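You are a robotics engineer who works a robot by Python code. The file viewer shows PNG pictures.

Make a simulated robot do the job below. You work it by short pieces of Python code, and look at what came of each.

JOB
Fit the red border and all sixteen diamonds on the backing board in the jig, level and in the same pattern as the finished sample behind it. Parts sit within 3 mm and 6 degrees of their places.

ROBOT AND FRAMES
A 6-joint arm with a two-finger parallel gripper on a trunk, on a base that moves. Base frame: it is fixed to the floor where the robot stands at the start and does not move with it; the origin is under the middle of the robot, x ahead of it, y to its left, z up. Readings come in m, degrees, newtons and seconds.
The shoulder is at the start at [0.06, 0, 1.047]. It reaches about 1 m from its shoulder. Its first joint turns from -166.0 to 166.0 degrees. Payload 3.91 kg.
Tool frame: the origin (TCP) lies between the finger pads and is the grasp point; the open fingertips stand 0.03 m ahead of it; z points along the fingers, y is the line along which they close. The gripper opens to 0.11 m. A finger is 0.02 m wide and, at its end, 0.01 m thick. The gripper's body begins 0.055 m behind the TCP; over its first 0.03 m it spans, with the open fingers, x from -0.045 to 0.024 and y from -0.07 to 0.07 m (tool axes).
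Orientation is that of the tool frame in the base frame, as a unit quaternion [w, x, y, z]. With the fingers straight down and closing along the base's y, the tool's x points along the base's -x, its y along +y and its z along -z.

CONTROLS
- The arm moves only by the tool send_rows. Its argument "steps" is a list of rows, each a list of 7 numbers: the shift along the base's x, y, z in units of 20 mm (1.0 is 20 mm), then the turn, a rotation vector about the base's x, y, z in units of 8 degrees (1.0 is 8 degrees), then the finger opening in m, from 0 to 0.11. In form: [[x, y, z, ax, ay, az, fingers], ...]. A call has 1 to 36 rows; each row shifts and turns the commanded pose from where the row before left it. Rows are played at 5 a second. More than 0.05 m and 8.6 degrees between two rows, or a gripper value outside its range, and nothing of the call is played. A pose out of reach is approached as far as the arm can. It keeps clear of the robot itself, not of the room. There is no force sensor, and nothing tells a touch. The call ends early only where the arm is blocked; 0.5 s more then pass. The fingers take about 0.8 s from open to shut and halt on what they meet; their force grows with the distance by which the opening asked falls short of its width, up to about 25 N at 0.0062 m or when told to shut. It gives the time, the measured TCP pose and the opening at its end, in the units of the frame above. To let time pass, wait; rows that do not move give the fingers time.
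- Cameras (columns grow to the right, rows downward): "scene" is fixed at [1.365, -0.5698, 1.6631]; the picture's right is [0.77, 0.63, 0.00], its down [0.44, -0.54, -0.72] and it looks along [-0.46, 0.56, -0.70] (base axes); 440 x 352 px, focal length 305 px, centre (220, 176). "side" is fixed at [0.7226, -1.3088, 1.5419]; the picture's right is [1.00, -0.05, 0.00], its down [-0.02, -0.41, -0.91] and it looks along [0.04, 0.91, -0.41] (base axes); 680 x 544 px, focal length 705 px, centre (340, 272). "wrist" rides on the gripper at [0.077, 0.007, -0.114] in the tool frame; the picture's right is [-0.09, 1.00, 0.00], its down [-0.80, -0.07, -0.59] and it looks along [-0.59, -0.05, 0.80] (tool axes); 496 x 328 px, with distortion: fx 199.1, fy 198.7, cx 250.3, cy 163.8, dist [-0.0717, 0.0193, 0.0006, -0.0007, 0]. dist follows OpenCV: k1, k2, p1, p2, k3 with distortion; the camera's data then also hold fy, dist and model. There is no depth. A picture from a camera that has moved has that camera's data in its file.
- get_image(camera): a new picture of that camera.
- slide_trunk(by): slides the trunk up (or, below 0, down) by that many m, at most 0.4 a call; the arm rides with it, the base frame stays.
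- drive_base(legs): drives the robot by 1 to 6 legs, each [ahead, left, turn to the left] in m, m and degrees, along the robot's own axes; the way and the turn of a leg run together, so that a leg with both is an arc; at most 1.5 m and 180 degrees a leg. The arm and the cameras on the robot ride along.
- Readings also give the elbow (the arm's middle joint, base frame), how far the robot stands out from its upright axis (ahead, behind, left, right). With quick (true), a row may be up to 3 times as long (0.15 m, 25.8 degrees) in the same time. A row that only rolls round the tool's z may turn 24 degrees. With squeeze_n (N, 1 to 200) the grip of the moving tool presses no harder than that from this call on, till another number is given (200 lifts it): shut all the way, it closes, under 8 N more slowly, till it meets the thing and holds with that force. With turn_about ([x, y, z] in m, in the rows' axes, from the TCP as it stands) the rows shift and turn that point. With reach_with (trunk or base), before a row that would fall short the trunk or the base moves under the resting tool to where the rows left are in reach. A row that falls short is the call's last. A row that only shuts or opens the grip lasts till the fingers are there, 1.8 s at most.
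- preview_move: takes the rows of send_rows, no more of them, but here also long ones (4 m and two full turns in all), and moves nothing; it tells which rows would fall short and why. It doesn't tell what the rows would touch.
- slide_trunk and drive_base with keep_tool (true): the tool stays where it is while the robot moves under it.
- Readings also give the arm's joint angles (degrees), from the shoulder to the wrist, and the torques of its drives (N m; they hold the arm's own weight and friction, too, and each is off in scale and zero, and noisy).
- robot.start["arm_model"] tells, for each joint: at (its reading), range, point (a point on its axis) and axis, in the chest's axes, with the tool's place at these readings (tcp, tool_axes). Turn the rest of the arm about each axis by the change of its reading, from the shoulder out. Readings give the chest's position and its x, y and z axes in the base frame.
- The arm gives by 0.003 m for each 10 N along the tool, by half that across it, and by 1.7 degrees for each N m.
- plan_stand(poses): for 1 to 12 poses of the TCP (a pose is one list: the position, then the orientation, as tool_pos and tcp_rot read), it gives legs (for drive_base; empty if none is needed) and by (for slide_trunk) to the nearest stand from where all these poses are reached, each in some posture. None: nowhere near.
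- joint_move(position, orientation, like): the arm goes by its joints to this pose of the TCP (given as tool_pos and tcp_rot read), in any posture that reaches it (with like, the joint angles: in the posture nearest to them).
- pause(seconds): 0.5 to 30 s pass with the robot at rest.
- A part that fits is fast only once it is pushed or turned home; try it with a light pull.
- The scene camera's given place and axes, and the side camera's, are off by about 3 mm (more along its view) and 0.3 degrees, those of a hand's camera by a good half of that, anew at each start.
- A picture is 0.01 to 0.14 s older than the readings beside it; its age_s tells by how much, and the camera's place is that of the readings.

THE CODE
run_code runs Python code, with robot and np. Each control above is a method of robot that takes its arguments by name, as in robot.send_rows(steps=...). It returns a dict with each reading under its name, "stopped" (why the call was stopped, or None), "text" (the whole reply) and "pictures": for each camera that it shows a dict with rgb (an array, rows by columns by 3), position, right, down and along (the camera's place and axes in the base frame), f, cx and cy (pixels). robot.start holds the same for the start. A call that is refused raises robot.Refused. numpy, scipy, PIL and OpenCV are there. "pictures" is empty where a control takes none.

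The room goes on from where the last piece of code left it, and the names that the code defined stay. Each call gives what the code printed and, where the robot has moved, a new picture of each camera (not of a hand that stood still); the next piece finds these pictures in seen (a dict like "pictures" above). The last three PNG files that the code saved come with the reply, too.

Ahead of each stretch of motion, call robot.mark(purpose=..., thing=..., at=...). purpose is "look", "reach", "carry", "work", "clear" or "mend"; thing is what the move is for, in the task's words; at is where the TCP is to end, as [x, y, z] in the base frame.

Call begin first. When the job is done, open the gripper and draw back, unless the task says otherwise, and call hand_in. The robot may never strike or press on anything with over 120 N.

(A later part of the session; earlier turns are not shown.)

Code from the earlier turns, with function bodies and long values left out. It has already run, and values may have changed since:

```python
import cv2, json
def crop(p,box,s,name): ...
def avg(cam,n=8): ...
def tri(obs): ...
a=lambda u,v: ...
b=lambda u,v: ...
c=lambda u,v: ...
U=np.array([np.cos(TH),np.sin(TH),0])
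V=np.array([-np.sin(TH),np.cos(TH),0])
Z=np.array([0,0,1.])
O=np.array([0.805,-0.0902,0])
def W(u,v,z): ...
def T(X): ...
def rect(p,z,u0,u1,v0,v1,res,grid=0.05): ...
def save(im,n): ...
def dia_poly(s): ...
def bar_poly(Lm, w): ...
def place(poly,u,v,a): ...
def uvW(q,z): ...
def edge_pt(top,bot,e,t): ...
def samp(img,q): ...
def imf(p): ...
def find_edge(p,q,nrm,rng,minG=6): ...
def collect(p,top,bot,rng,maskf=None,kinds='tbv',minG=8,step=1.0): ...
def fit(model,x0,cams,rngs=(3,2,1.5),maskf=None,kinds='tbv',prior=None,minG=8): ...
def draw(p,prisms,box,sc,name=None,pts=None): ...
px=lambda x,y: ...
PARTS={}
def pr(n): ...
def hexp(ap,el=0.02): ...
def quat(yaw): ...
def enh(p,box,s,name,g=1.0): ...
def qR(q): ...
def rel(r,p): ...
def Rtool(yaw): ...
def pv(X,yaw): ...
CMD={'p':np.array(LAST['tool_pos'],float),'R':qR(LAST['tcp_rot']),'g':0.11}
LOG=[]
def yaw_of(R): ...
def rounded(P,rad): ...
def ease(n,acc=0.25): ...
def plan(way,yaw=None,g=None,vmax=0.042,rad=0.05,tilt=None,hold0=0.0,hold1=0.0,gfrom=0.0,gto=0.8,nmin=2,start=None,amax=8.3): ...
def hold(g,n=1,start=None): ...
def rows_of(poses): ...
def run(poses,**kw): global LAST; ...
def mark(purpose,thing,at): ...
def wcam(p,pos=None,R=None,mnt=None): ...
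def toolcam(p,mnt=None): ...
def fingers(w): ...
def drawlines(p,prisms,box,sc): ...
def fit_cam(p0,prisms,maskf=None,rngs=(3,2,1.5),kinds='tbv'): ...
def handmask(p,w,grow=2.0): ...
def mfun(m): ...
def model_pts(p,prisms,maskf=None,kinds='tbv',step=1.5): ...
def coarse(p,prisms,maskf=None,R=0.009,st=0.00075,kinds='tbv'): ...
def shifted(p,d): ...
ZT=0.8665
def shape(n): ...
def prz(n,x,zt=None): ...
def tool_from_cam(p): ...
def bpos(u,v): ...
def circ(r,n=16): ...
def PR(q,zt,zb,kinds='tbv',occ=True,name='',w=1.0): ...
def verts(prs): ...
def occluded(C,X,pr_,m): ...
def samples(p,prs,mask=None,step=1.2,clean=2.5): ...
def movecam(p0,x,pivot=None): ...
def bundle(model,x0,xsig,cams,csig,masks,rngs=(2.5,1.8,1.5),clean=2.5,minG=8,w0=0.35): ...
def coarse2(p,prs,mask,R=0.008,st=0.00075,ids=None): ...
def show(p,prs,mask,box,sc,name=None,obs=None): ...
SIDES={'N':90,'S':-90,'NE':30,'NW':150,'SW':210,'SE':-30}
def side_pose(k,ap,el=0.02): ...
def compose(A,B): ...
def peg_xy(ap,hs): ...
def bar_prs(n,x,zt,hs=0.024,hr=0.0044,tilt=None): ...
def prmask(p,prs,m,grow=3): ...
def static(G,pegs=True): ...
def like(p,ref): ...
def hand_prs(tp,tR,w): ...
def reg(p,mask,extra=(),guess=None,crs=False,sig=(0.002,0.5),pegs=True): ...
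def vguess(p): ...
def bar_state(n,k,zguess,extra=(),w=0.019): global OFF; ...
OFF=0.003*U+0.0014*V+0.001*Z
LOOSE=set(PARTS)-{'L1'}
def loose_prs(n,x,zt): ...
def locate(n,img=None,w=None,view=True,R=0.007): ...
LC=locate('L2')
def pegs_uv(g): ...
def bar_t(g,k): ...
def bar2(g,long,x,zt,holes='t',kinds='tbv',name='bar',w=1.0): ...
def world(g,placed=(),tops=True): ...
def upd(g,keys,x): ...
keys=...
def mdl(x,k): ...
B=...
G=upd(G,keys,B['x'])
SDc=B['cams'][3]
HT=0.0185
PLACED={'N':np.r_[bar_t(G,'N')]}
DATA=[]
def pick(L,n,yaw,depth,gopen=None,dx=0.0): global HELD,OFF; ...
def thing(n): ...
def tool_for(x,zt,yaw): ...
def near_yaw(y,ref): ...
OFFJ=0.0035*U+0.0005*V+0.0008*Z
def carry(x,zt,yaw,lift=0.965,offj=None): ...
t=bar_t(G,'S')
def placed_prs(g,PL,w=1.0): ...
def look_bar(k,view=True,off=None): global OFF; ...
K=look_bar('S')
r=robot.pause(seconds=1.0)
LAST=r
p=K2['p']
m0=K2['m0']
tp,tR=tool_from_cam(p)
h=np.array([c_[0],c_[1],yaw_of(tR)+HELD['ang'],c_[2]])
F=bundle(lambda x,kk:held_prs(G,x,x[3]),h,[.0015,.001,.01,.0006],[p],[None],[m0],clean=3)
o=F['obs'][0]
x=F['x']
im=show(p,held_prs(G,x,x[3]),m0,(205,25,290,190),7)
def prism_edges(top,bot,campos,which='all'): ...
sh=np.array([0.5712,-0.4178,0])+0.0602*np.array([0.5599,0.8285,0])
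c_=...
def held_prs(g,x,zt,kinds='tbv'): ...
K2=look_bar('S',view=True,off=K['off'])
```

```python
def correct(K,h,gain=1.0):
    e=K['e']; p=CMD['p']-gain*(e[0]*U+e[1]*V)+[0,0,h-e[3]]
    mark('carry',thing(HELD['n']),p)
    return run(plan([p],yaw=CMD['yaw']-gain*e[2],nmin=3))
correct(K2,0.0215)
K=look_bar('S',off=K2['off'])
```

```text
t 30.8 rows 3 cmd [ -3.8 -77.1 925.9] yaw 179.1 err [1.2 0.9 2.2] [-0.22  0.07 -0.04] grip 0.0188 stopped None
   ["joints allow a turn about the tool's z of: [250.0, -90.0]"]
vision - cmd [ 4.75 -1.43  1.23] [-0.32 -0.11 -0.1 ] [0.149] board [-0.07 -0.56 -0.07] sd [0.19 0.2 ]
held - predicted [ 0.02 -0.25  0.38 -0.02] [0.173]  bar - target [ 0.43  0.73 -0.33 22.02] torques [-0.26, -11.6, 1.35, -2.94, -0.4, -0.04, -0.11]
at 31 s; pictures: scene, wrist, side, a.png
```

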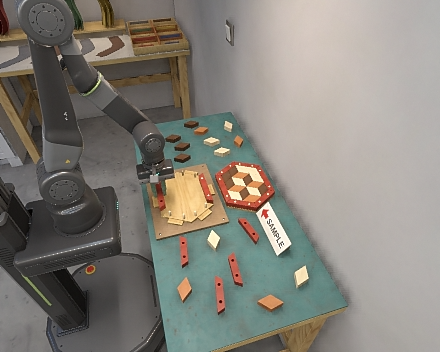

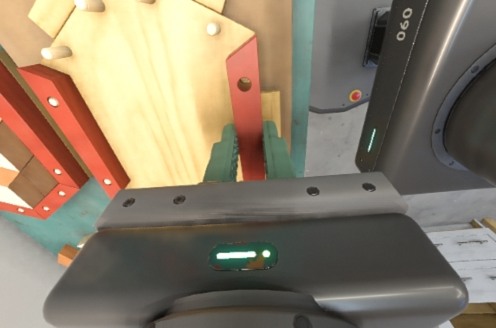

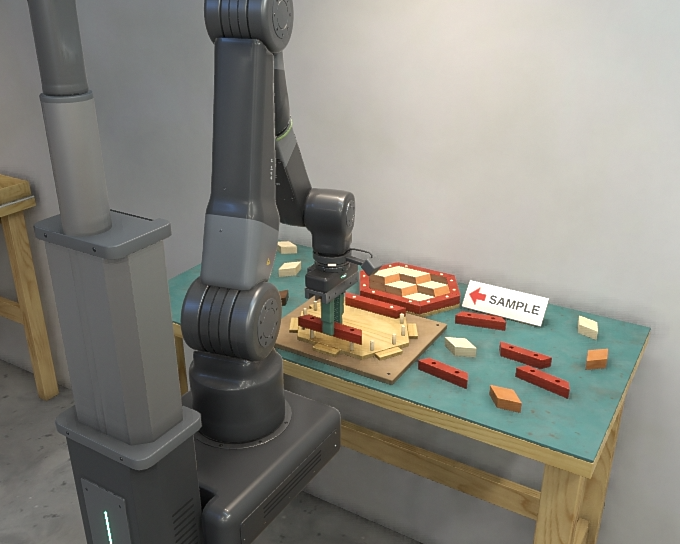

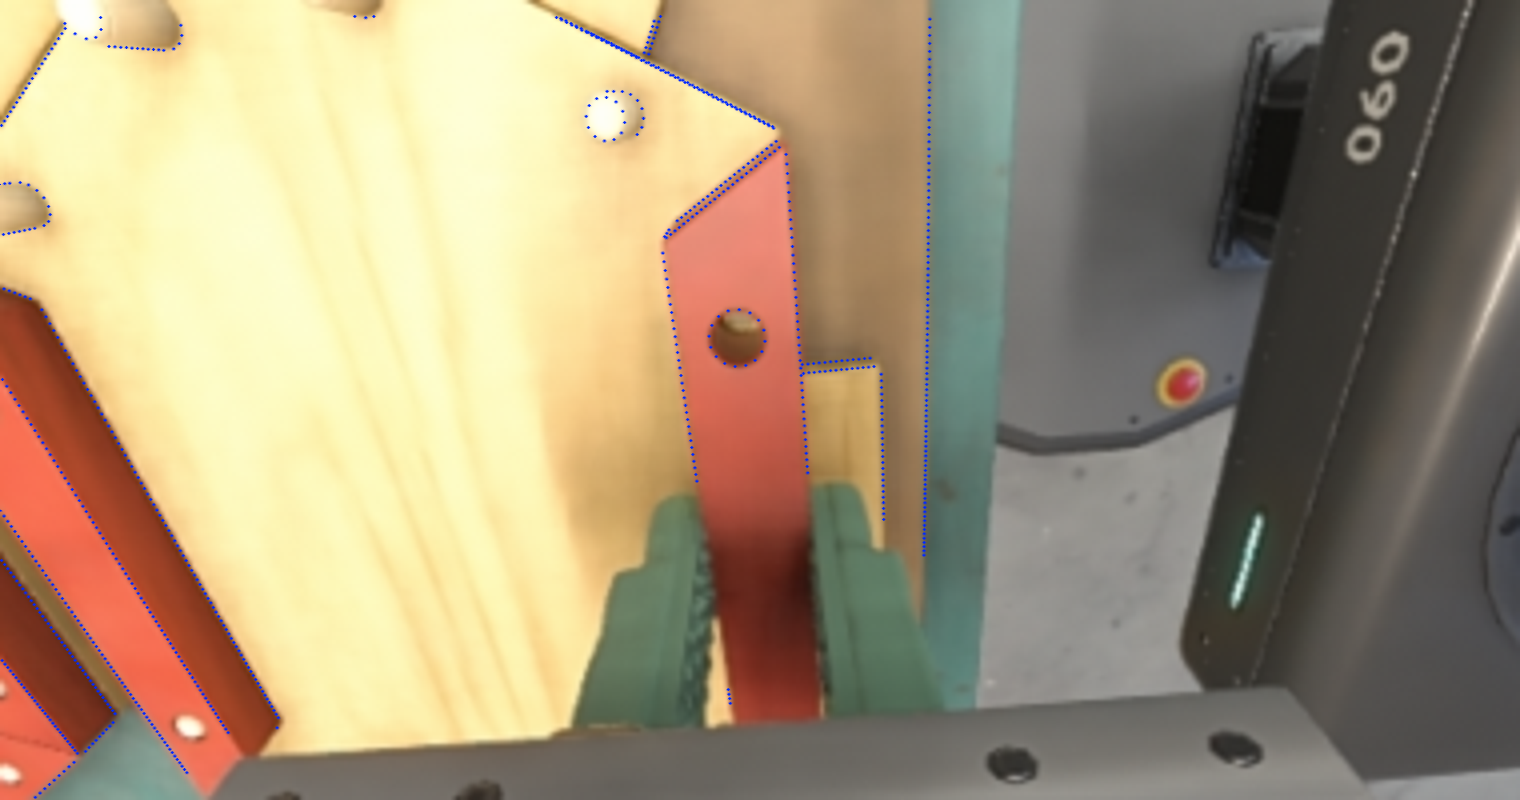

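```python
def start_on(K,h,h1=0.0208):
    e=K['e']; p1=CMD['p']-(e[0]*U+e[1]*V)+[0,0,min(0,h1-e[3])]; p2=np.r_[p1[:2],CMD['p'][2]+h-e[3]]
    mark('carry',thing(HELD['n']),p2)
    P=plan([p1],yaw=CMD['yaw']-e[2],nmin=1); P+=plan([p2],start=P[-1],vmax=0.004,nmin=2); return run(P)
start_on(K,0.0145)
K=look_bar('S',off=K['off'])
```

```text
t 31.8 rows 3 cmd [ -4.2 -77.8 918.4] yaw 179.5 err [2.2 1.4 1. ] [-0.22  0.07 -0.01] grip 0.0188 stopped None
   ["joints allow a turn about the tool's z of: [250.0, -90.0]"]
vision - cmd [ 4.49 -1.07  0.22] [-0.36 -0.18  0.07] [0.14] board [-0.17 -0.49 -0.11] sd [0.2 0.2]
held - predicted [-0.04 -0.23  0.39 -0.04] [0.162]  bar - target [-0.15  0.29  0.22 13.47] torques [-0.73, -11.51, 1.48, -3.26, -0.47, -0.2, -0.08]
at 32 s; pictures: scene, wrist, side, a.png
```

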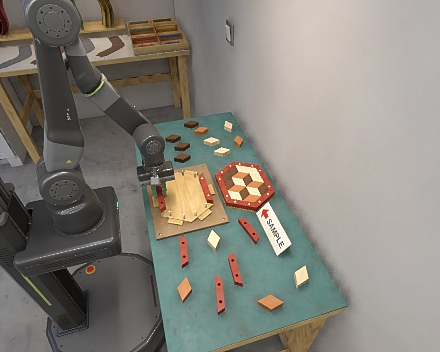

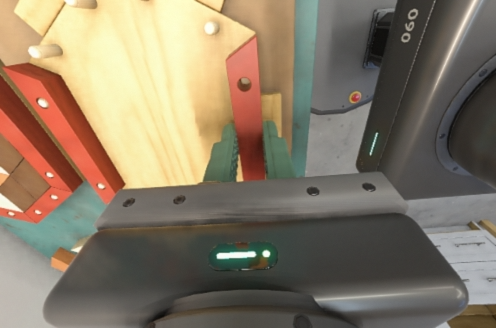

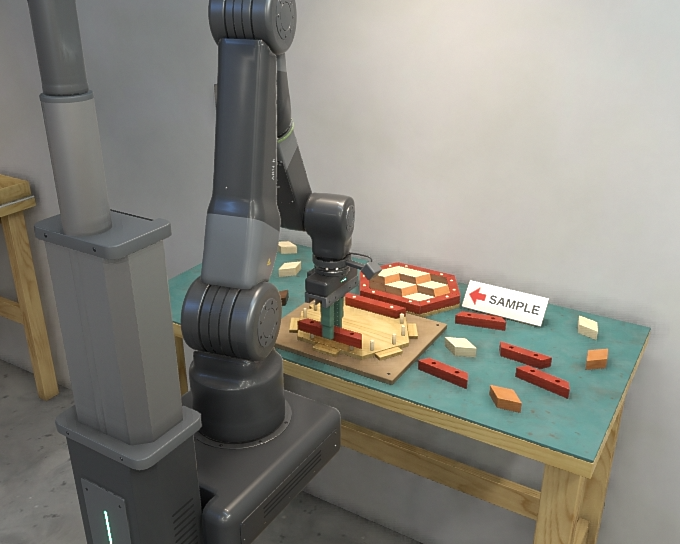

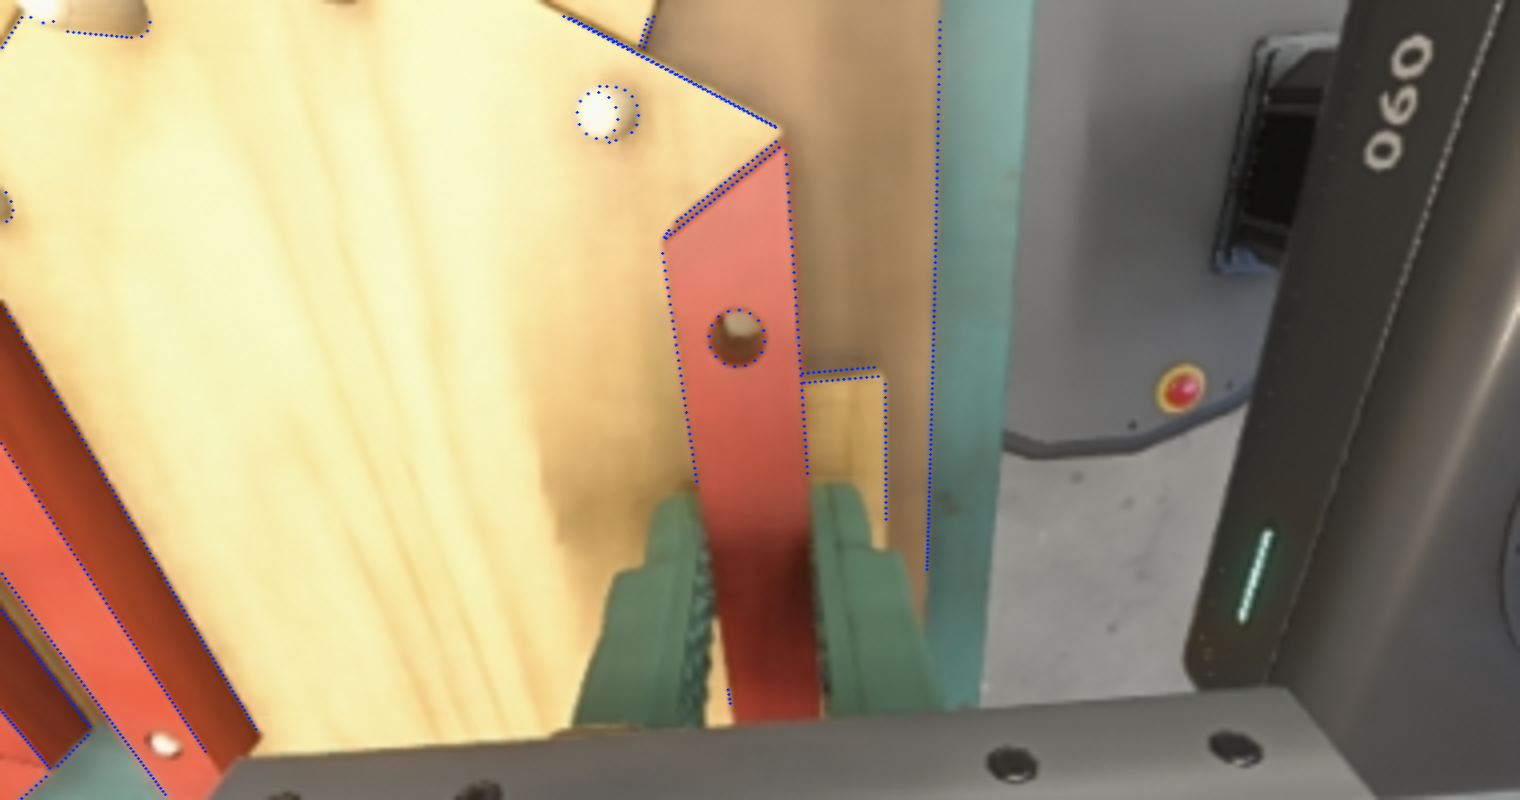

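```python
p2=CMD['p']+[0,0,-K['e'][3]-0.006]; ZSEAT=CMD['p'][2]-K['e'][3]
mark('work',thing('L2'),p2)
run(plan([p2],vmax=0.005))
K=look_bar('S',off=K['off']+[0,0,0.006]); crop(K['p'],(200,20,310,130),8,'b.png'); sd=like(avg('side',4),SDc); crop(sd,(280,300,390,370),12,'c.png')
```

```text
t 33.2 rows 6 cmd [ -4.2 -77.8 898.9] yaw 179.5 err [1.2 1.  8.5] [-0.   -0.   -0.01] grip 0.0188 stopped None
   ["joints allow a turn about the tool's z of: [250.0, -90.0]"]
vision - cmd [ 4.79 -1.35  5.76] [ 0.03 -0.2   0.06] [0.187] board [-0.16 -0.2  -0.11] sd [0.25 0.21]
held - predicted [ 0.41 -0.09  0.33 -0.05] [0.137]  bar - target [ 0.61 -0.02  0.15 -0.47] torques [-1.11, -7.58, 1.46, -0.3, 0.22, -0.05, -0.04]
at 33 s; pictures: scene, wrist, side, a.png, b.png, c.png
```

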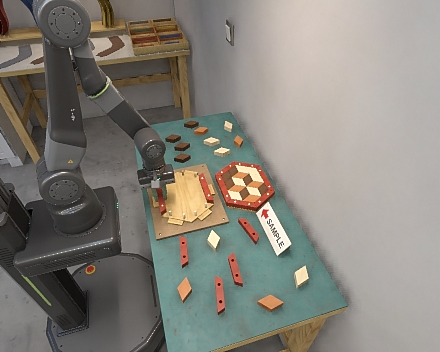

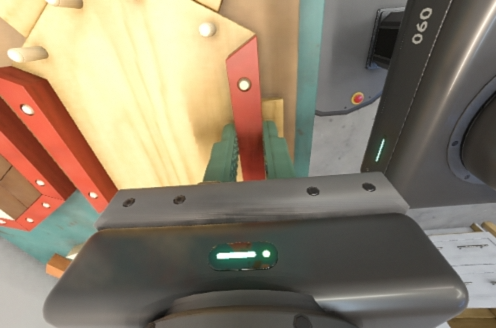

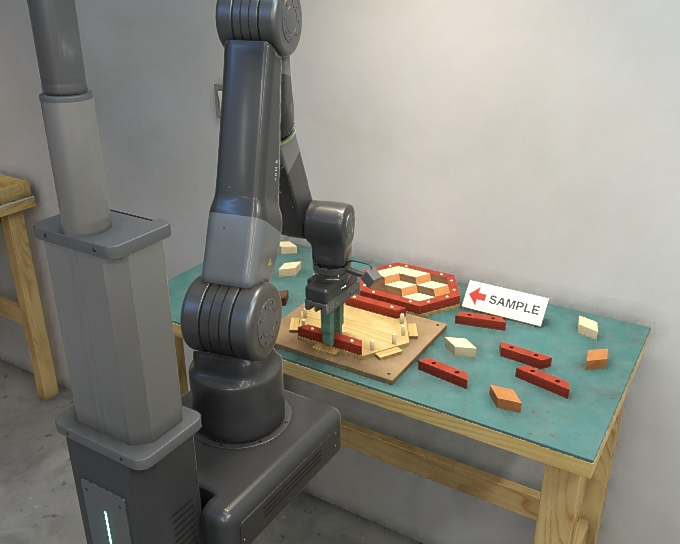

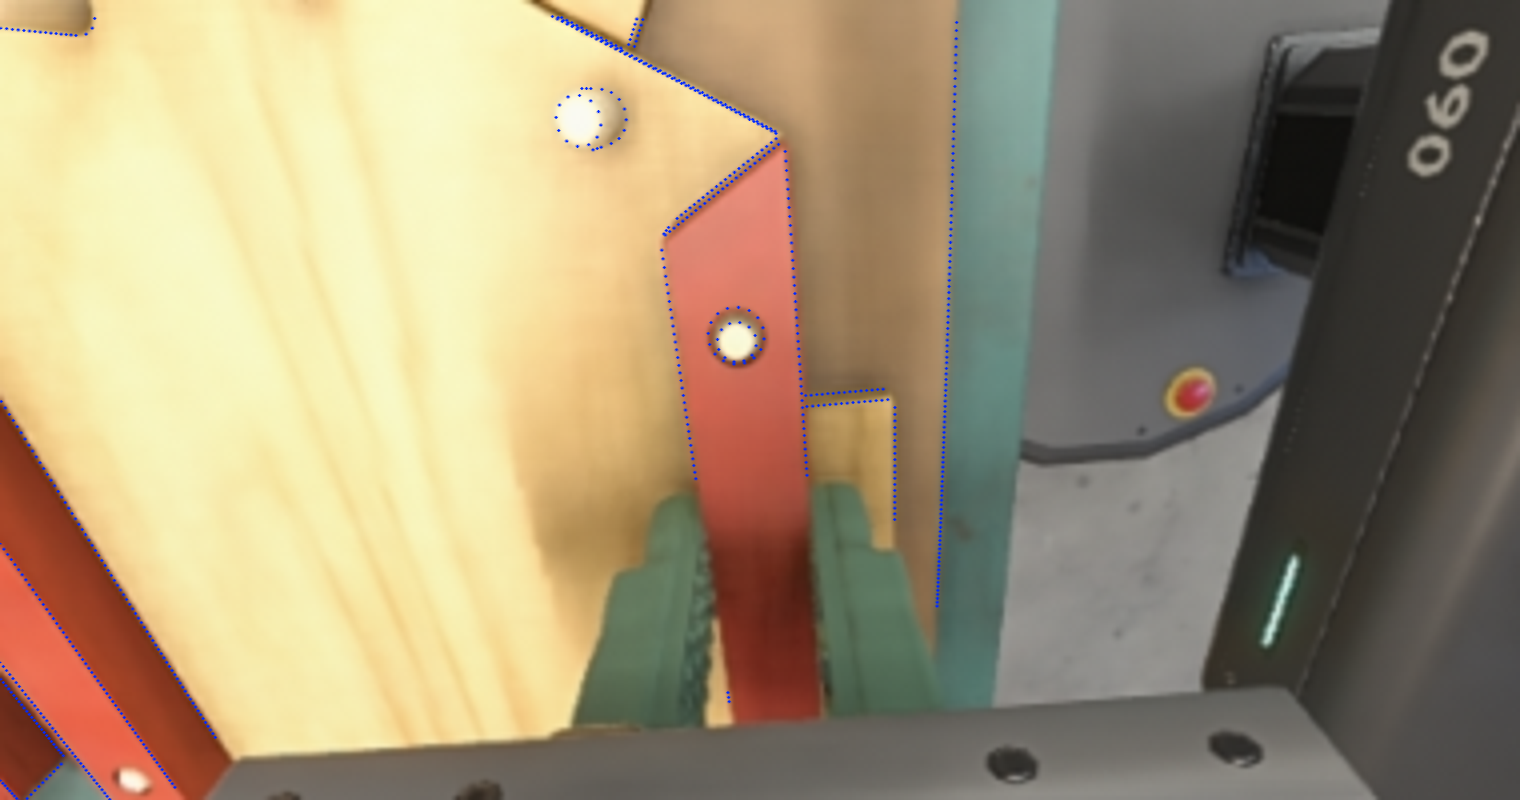

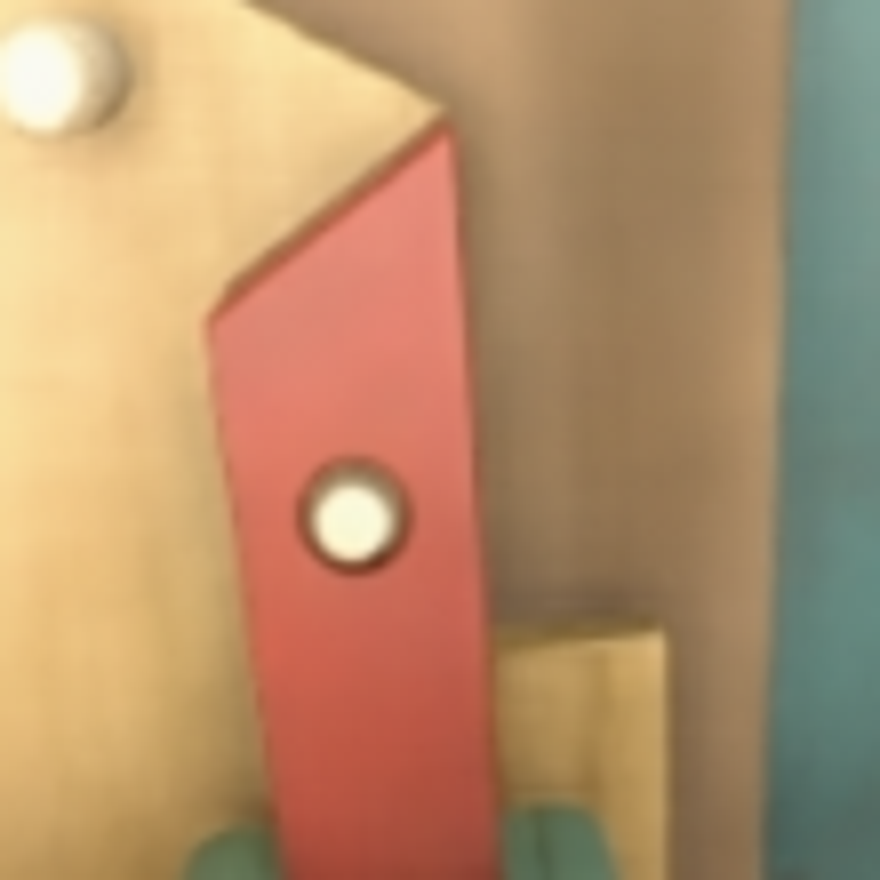

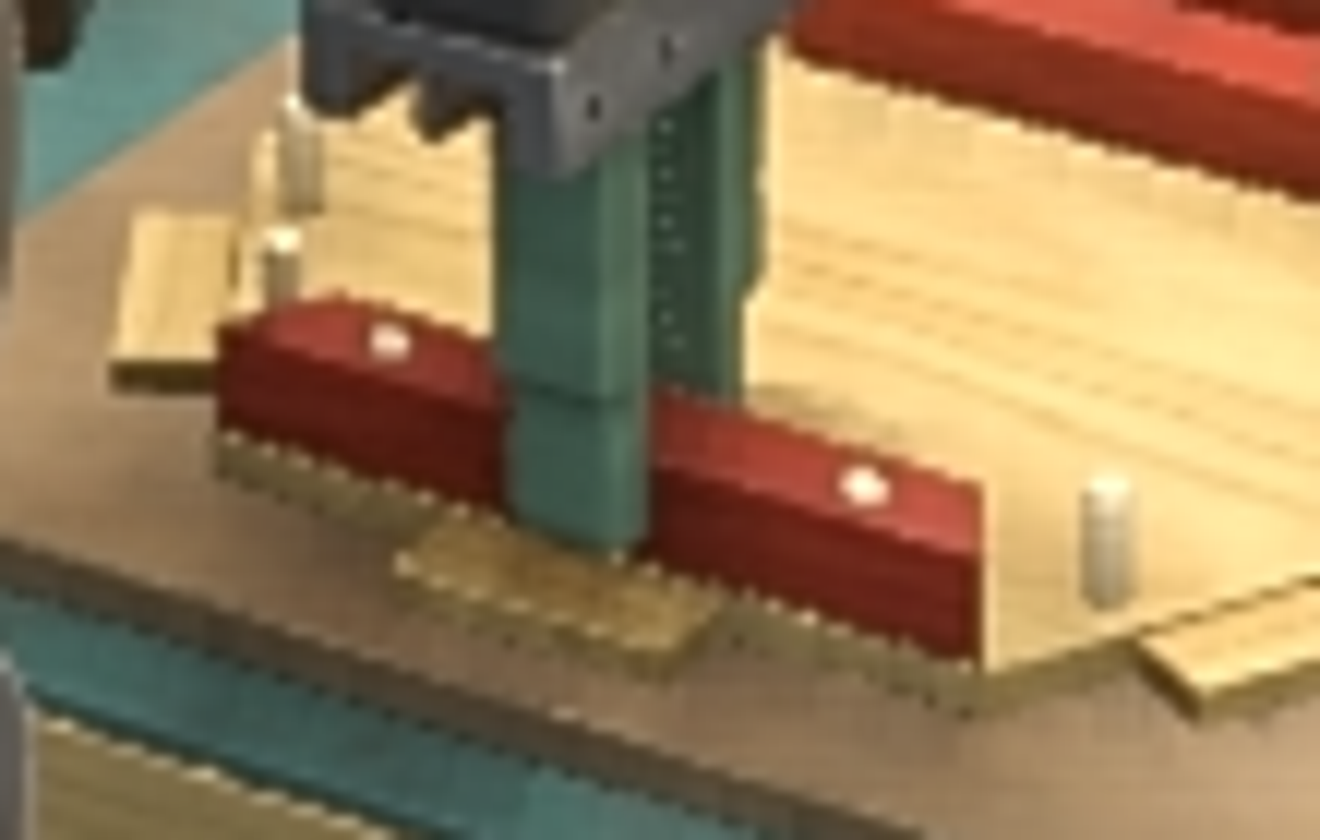

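```python
KS=K; sdS=sd
p2=np.r_[CMD['p'][:2],ZSEAT+0.0012]
mark('work',thing('L2'),p2)
run(plan([p2],nmin=2))
K=look_bar('S',off=K['off']-[0,0,0.005]); crop(K['p'],(200,20,310,130),8,'b.png'); sd=like(avg('side',4),SDc); crop(sd,(280,300,390,370),12,'c.png')
```

```text
t 33.9 rows 2 cmd [ -4.2 -77.8 906.1] yaw 179.5 err [2.2 1.1 2.1] [0.07 0.22 0.21] grip 0.0188 stopped None
   ["joints allow a turn about the tool's z of: [250.0, -90.0]"]
vision - cmd [ 4.85 -1.78  0.21] [-0.2  -0.21  0.05] [0.15] board [-0.08 -0.57 -0.16] sd [0.22 0.21]
held - predicted [ 0.06 -0.12  0.34  0.16] [0.144]  bar - target [ 0.31 -0.18  0.2   1.39] torques [-0.07, -12.39, 1.54, -1.9, -0.29, 0.12, -0.05]
at 34 s; pictures: scene, wrist, side, a.png, b.png, c.png
```

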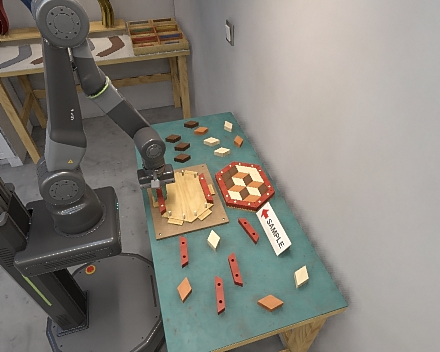

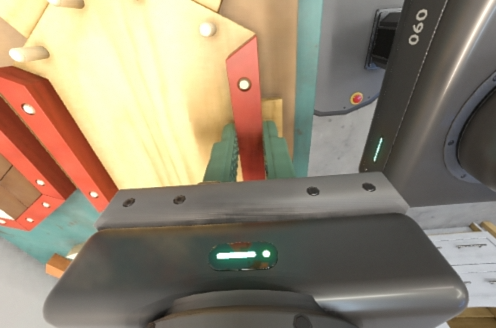

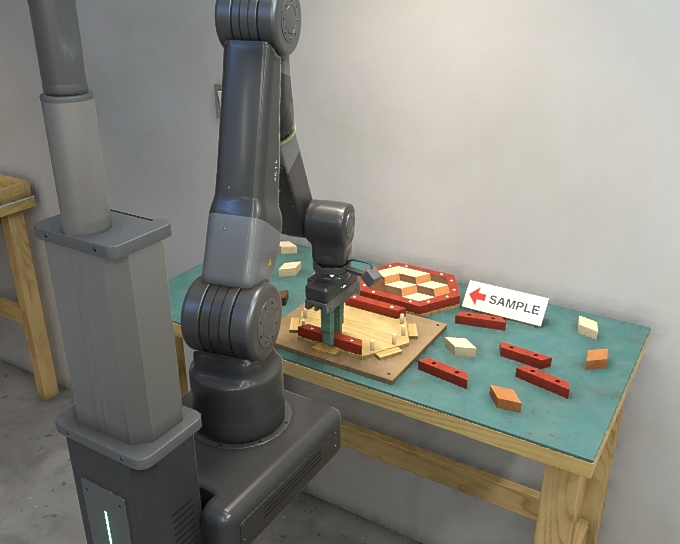

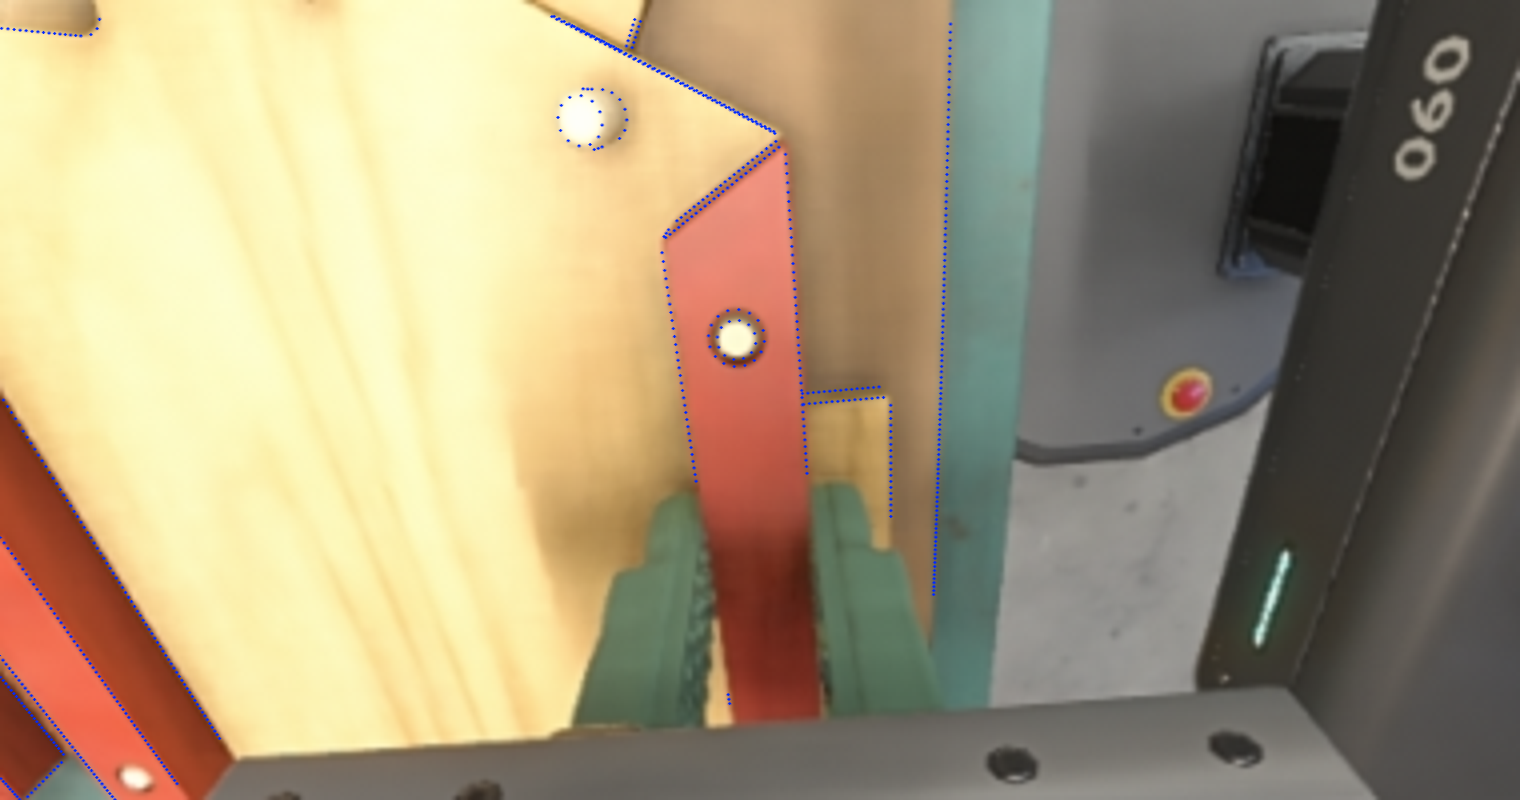

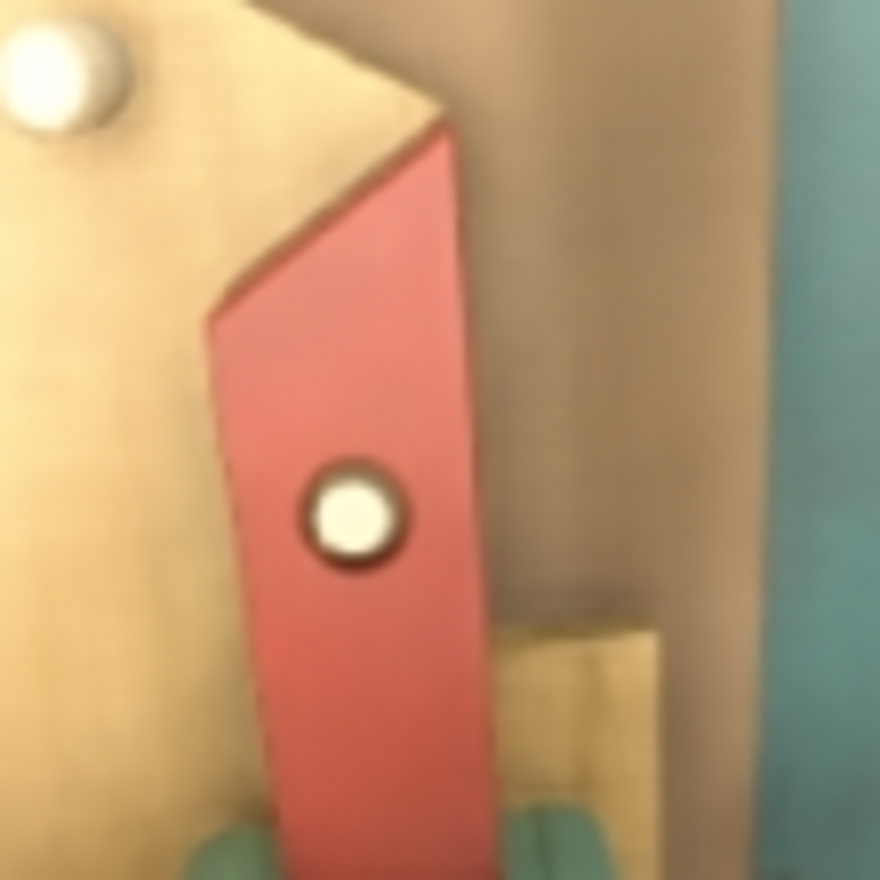

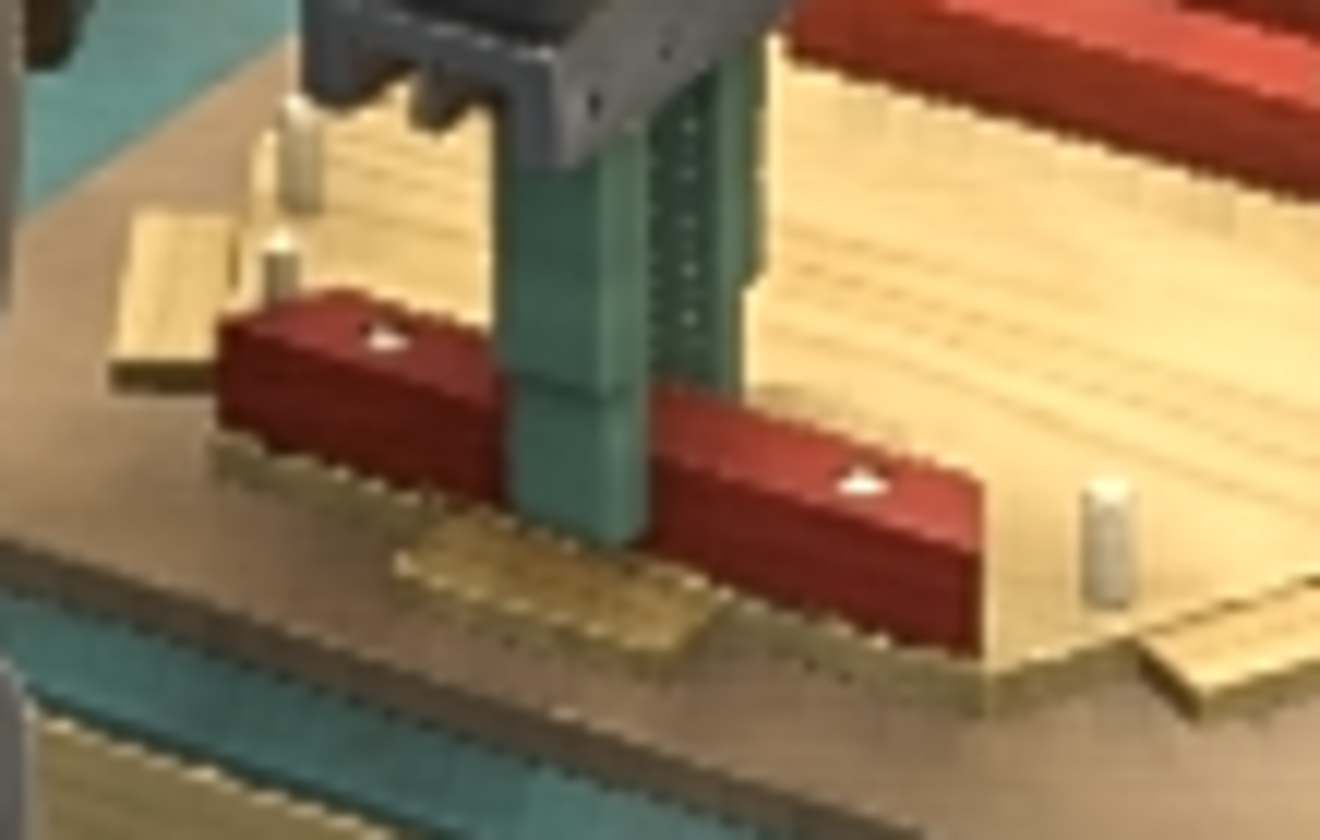

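```python
p1=np.r_[CMD['p'][:2],ZSEAT-0.0095]
mark('work',thing('L2'),p1)
r=run(plan([p1],vmax=0.005)); print(r['joint torques'])
K1=look_bar('S',off=K['off']+[0,0,0.008],view=False)
zt=CMD['p'][2]+K1['off'][2]; print('tips above board',(zt-0.03-G['zb'])*1000)
p2=np.r_[CMD['p'][:2],zt-K['off'][2]+0.0015]
run(plan([p2],nmin=2))
K=look_bar('S',off=K['off']); crop(K['p'],(200,20,310,130),8,'b.png'); sd=like(avg('side',4),SDc); crop(sd,(280,300,390,370),12,'c.png')
```

```text
t 35.0 rows 4 cmd [ -4.2 -77.8 895.4] yaw 179.5 err [2.1 1.8 9. ] [0.03 0.11 0.1 ] grip 0.0194 stopped None
   ["joints allow a turn about the tool's z of: [250.0, -90.0]"]
[-0.72, -8.05, 1.4, -0.73, 0.12, -0.27, -0.05]
vision - cmd [ 4.4  -1.5   5.93] [-0.01 -0.2  -0.07] [0.163] board [0.08 0.23 0.19] sd [0.22 0.23]
held - predicted [-0.24  0.07  0.12  0.16] [0.305]  bar - target [-1.1  -0.44 -0.49 -3.59] torques [-0.72, -8.05, 1.4, -0.73, 0.12, -0.27, -0.05]
tips above board 3.7028642403699186
t 35.9 rows 2 cmd [ -4.2 -77.8 902.6] yaw 179.5 err [0.6 2.5 2.3] [0.07 0.22 0.1 ] grip 0.0189 stopped None
   ["joints allow a turn about the tool's z of: [250.0, -90.0]"]
vision - cmd [ 3.88 -0.52 -0.38] [-0.16 -0.25 -0.  ] [0.177] board [-0.25 -0.02 -0.25] sd [0.23 0.21]
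held - predicted [1.19 0.13 0.06 0.09] [0.29]  bar - target [ 0.76  0.8  -0.04 -2.75] torques [-0.33, -13.6, 1.44, -3.06, -0.4, -0.13, -0.09]
at 36 s; pictures: scene, wrist, side, a.png, b.png, c.png
```

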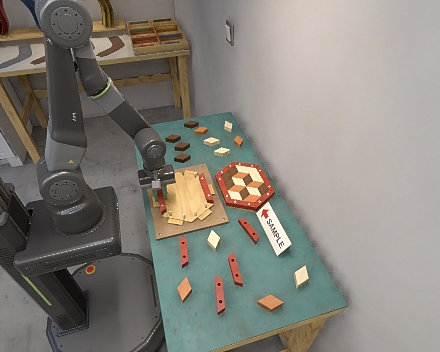

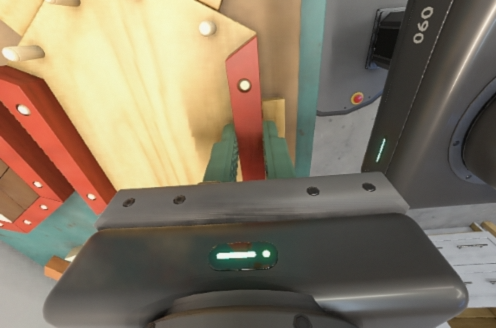

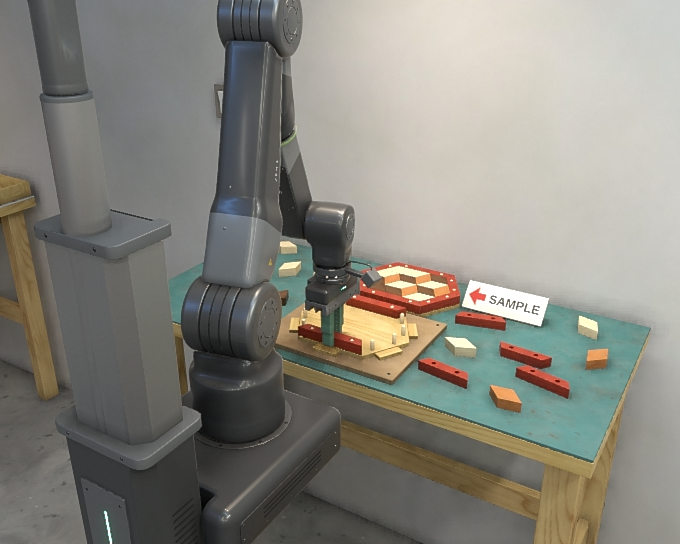

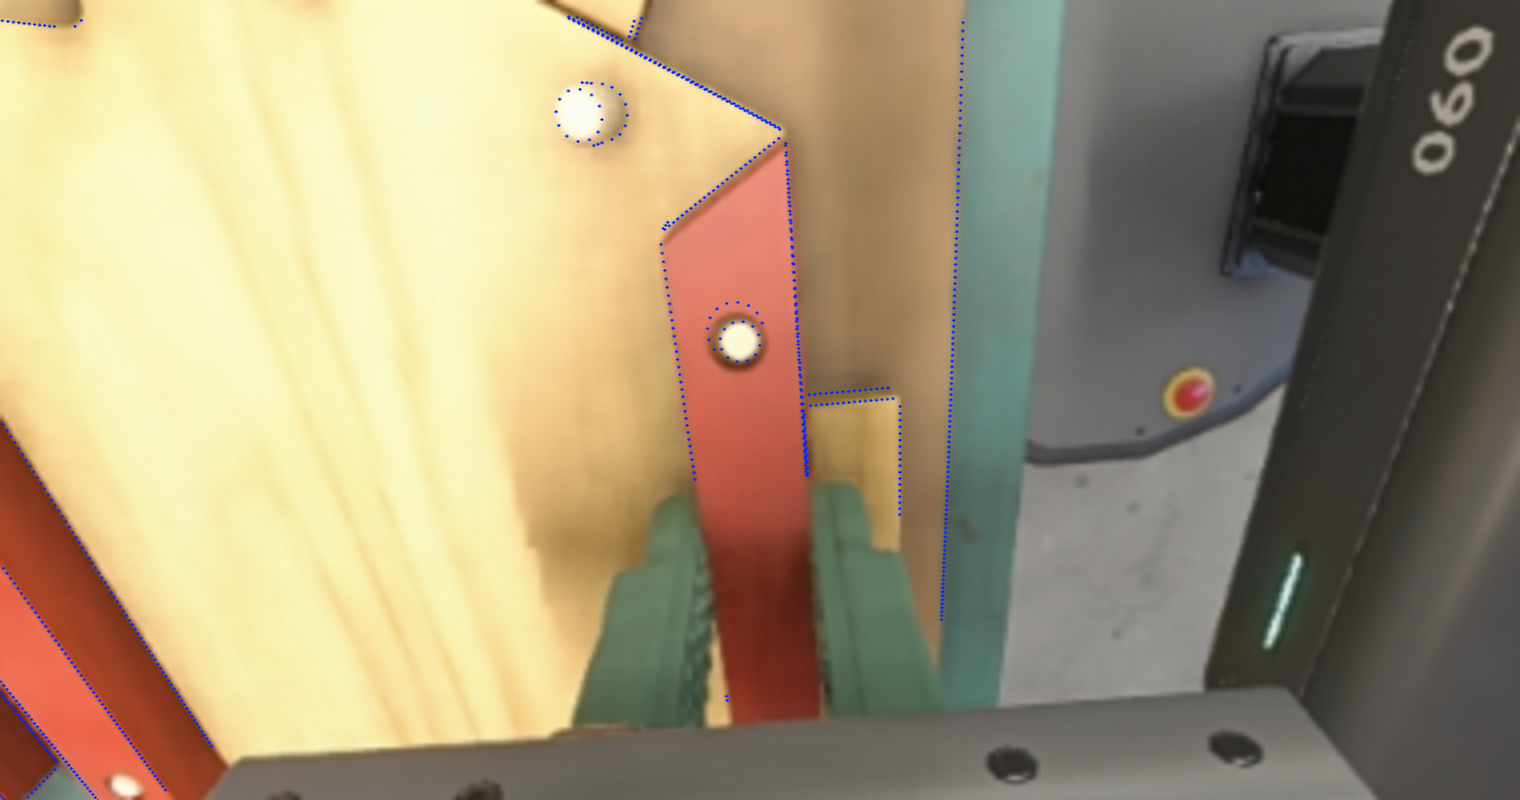

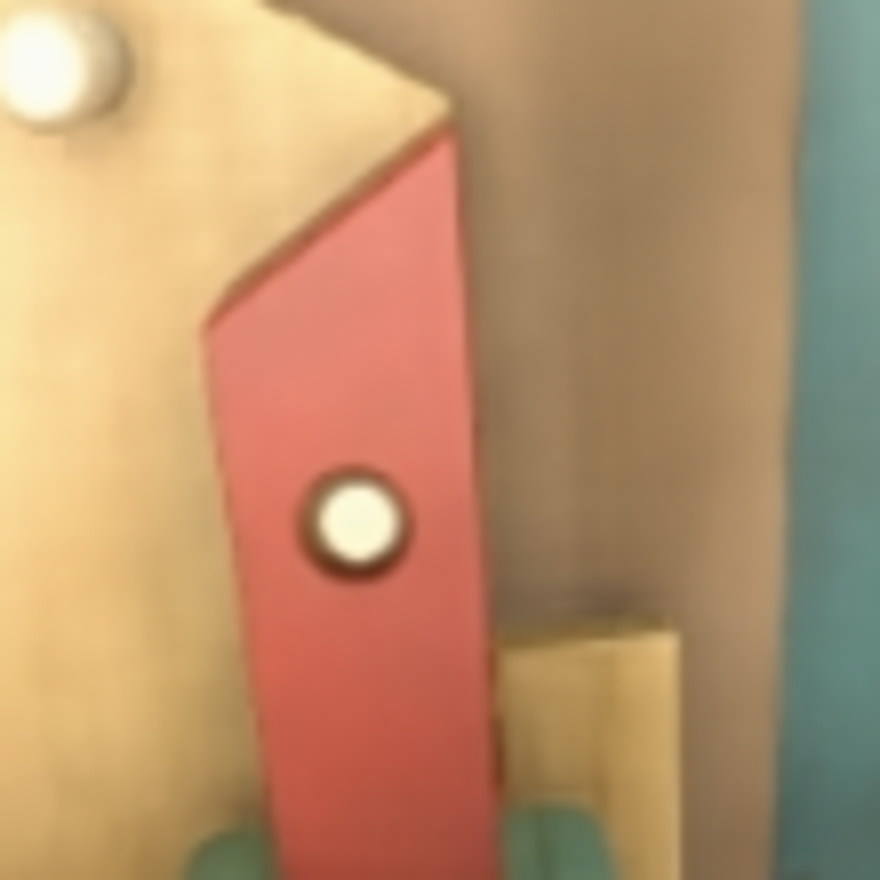

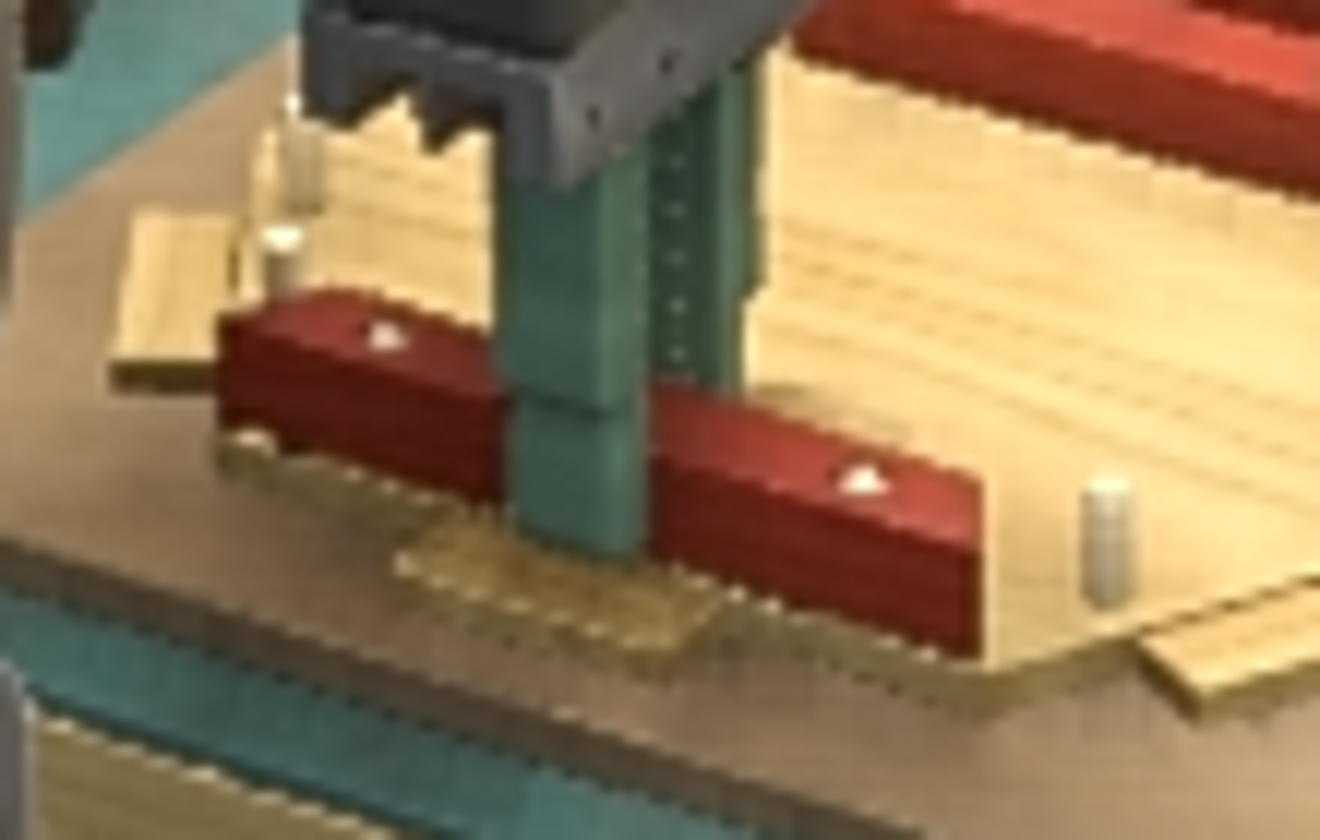

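```python
G.update(bu=G['bu']-0.0001,bv=G['bv']-0.0003)
PLACED['S']=bar_t(G,'S'); PLACED['N']=bar_t(G,'N')
def release(n,gopen,dz=0.0):
    mark('clear',thing(n),CMD['p']+[0,0,dz])
    P=plan([CMD['p']+[0,0,dz]],nmin=1) if dz else []
    P+=hold(gopen,1,P[-1] if P else None); return run(P)
def goto(n,yaw,g,off,lift=0.955,view=True,h=0.025):
    global OFF
    x=PARTS[n]; hov=W(x[0],x[1],ZT+0.03+h)-off; p=CMD['p']
    mark('reach',thing(n),hov)
    run(plan([np.r_[p[:2],lift],np.r_[hov[:2],lift],hov],yaw=yaw,g=g,hold0=0.025,hold1=0.008,rad=0.035,gfrom=0.3))
    OFF=off; return locate(n,view=view)
release('L2',0.029,-0.002)
OFFR=0.0045*U+0.0005*V+0.0008*Z
LC=goto('S2',PARTS['S2'][2],0.032,OFFR)
```

```text
t 37.1 rows 2 cmd [ -4.2 -77.8 900.6] yaw 179.5 err [0.1 1.9 2.8] [-0.08  0.14  0.1 ] grip 0.0287 stopped None
   ["joints allow a turn about the tool's z of: [250.0, -90.0]"]
t 40.9 rows 12 cmd [312.7  81.1 920.7] yaw 175.2 err [2.7 3.1 3.1] [-0.14  0.29  0.  ] grip 0.0319 stopped None
   ["joints allow a turn about the tool's z of: [280.0, -50.0]"]
S2 vision - cmd [4.28 1.02 2.39] [-0.32  0.08 -0.02] [0.127] part moved [-0.07 -0.12  0.07] n 931 sdz 0.26
at 41 s; pictures: scene, wrist, side, a.png
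```

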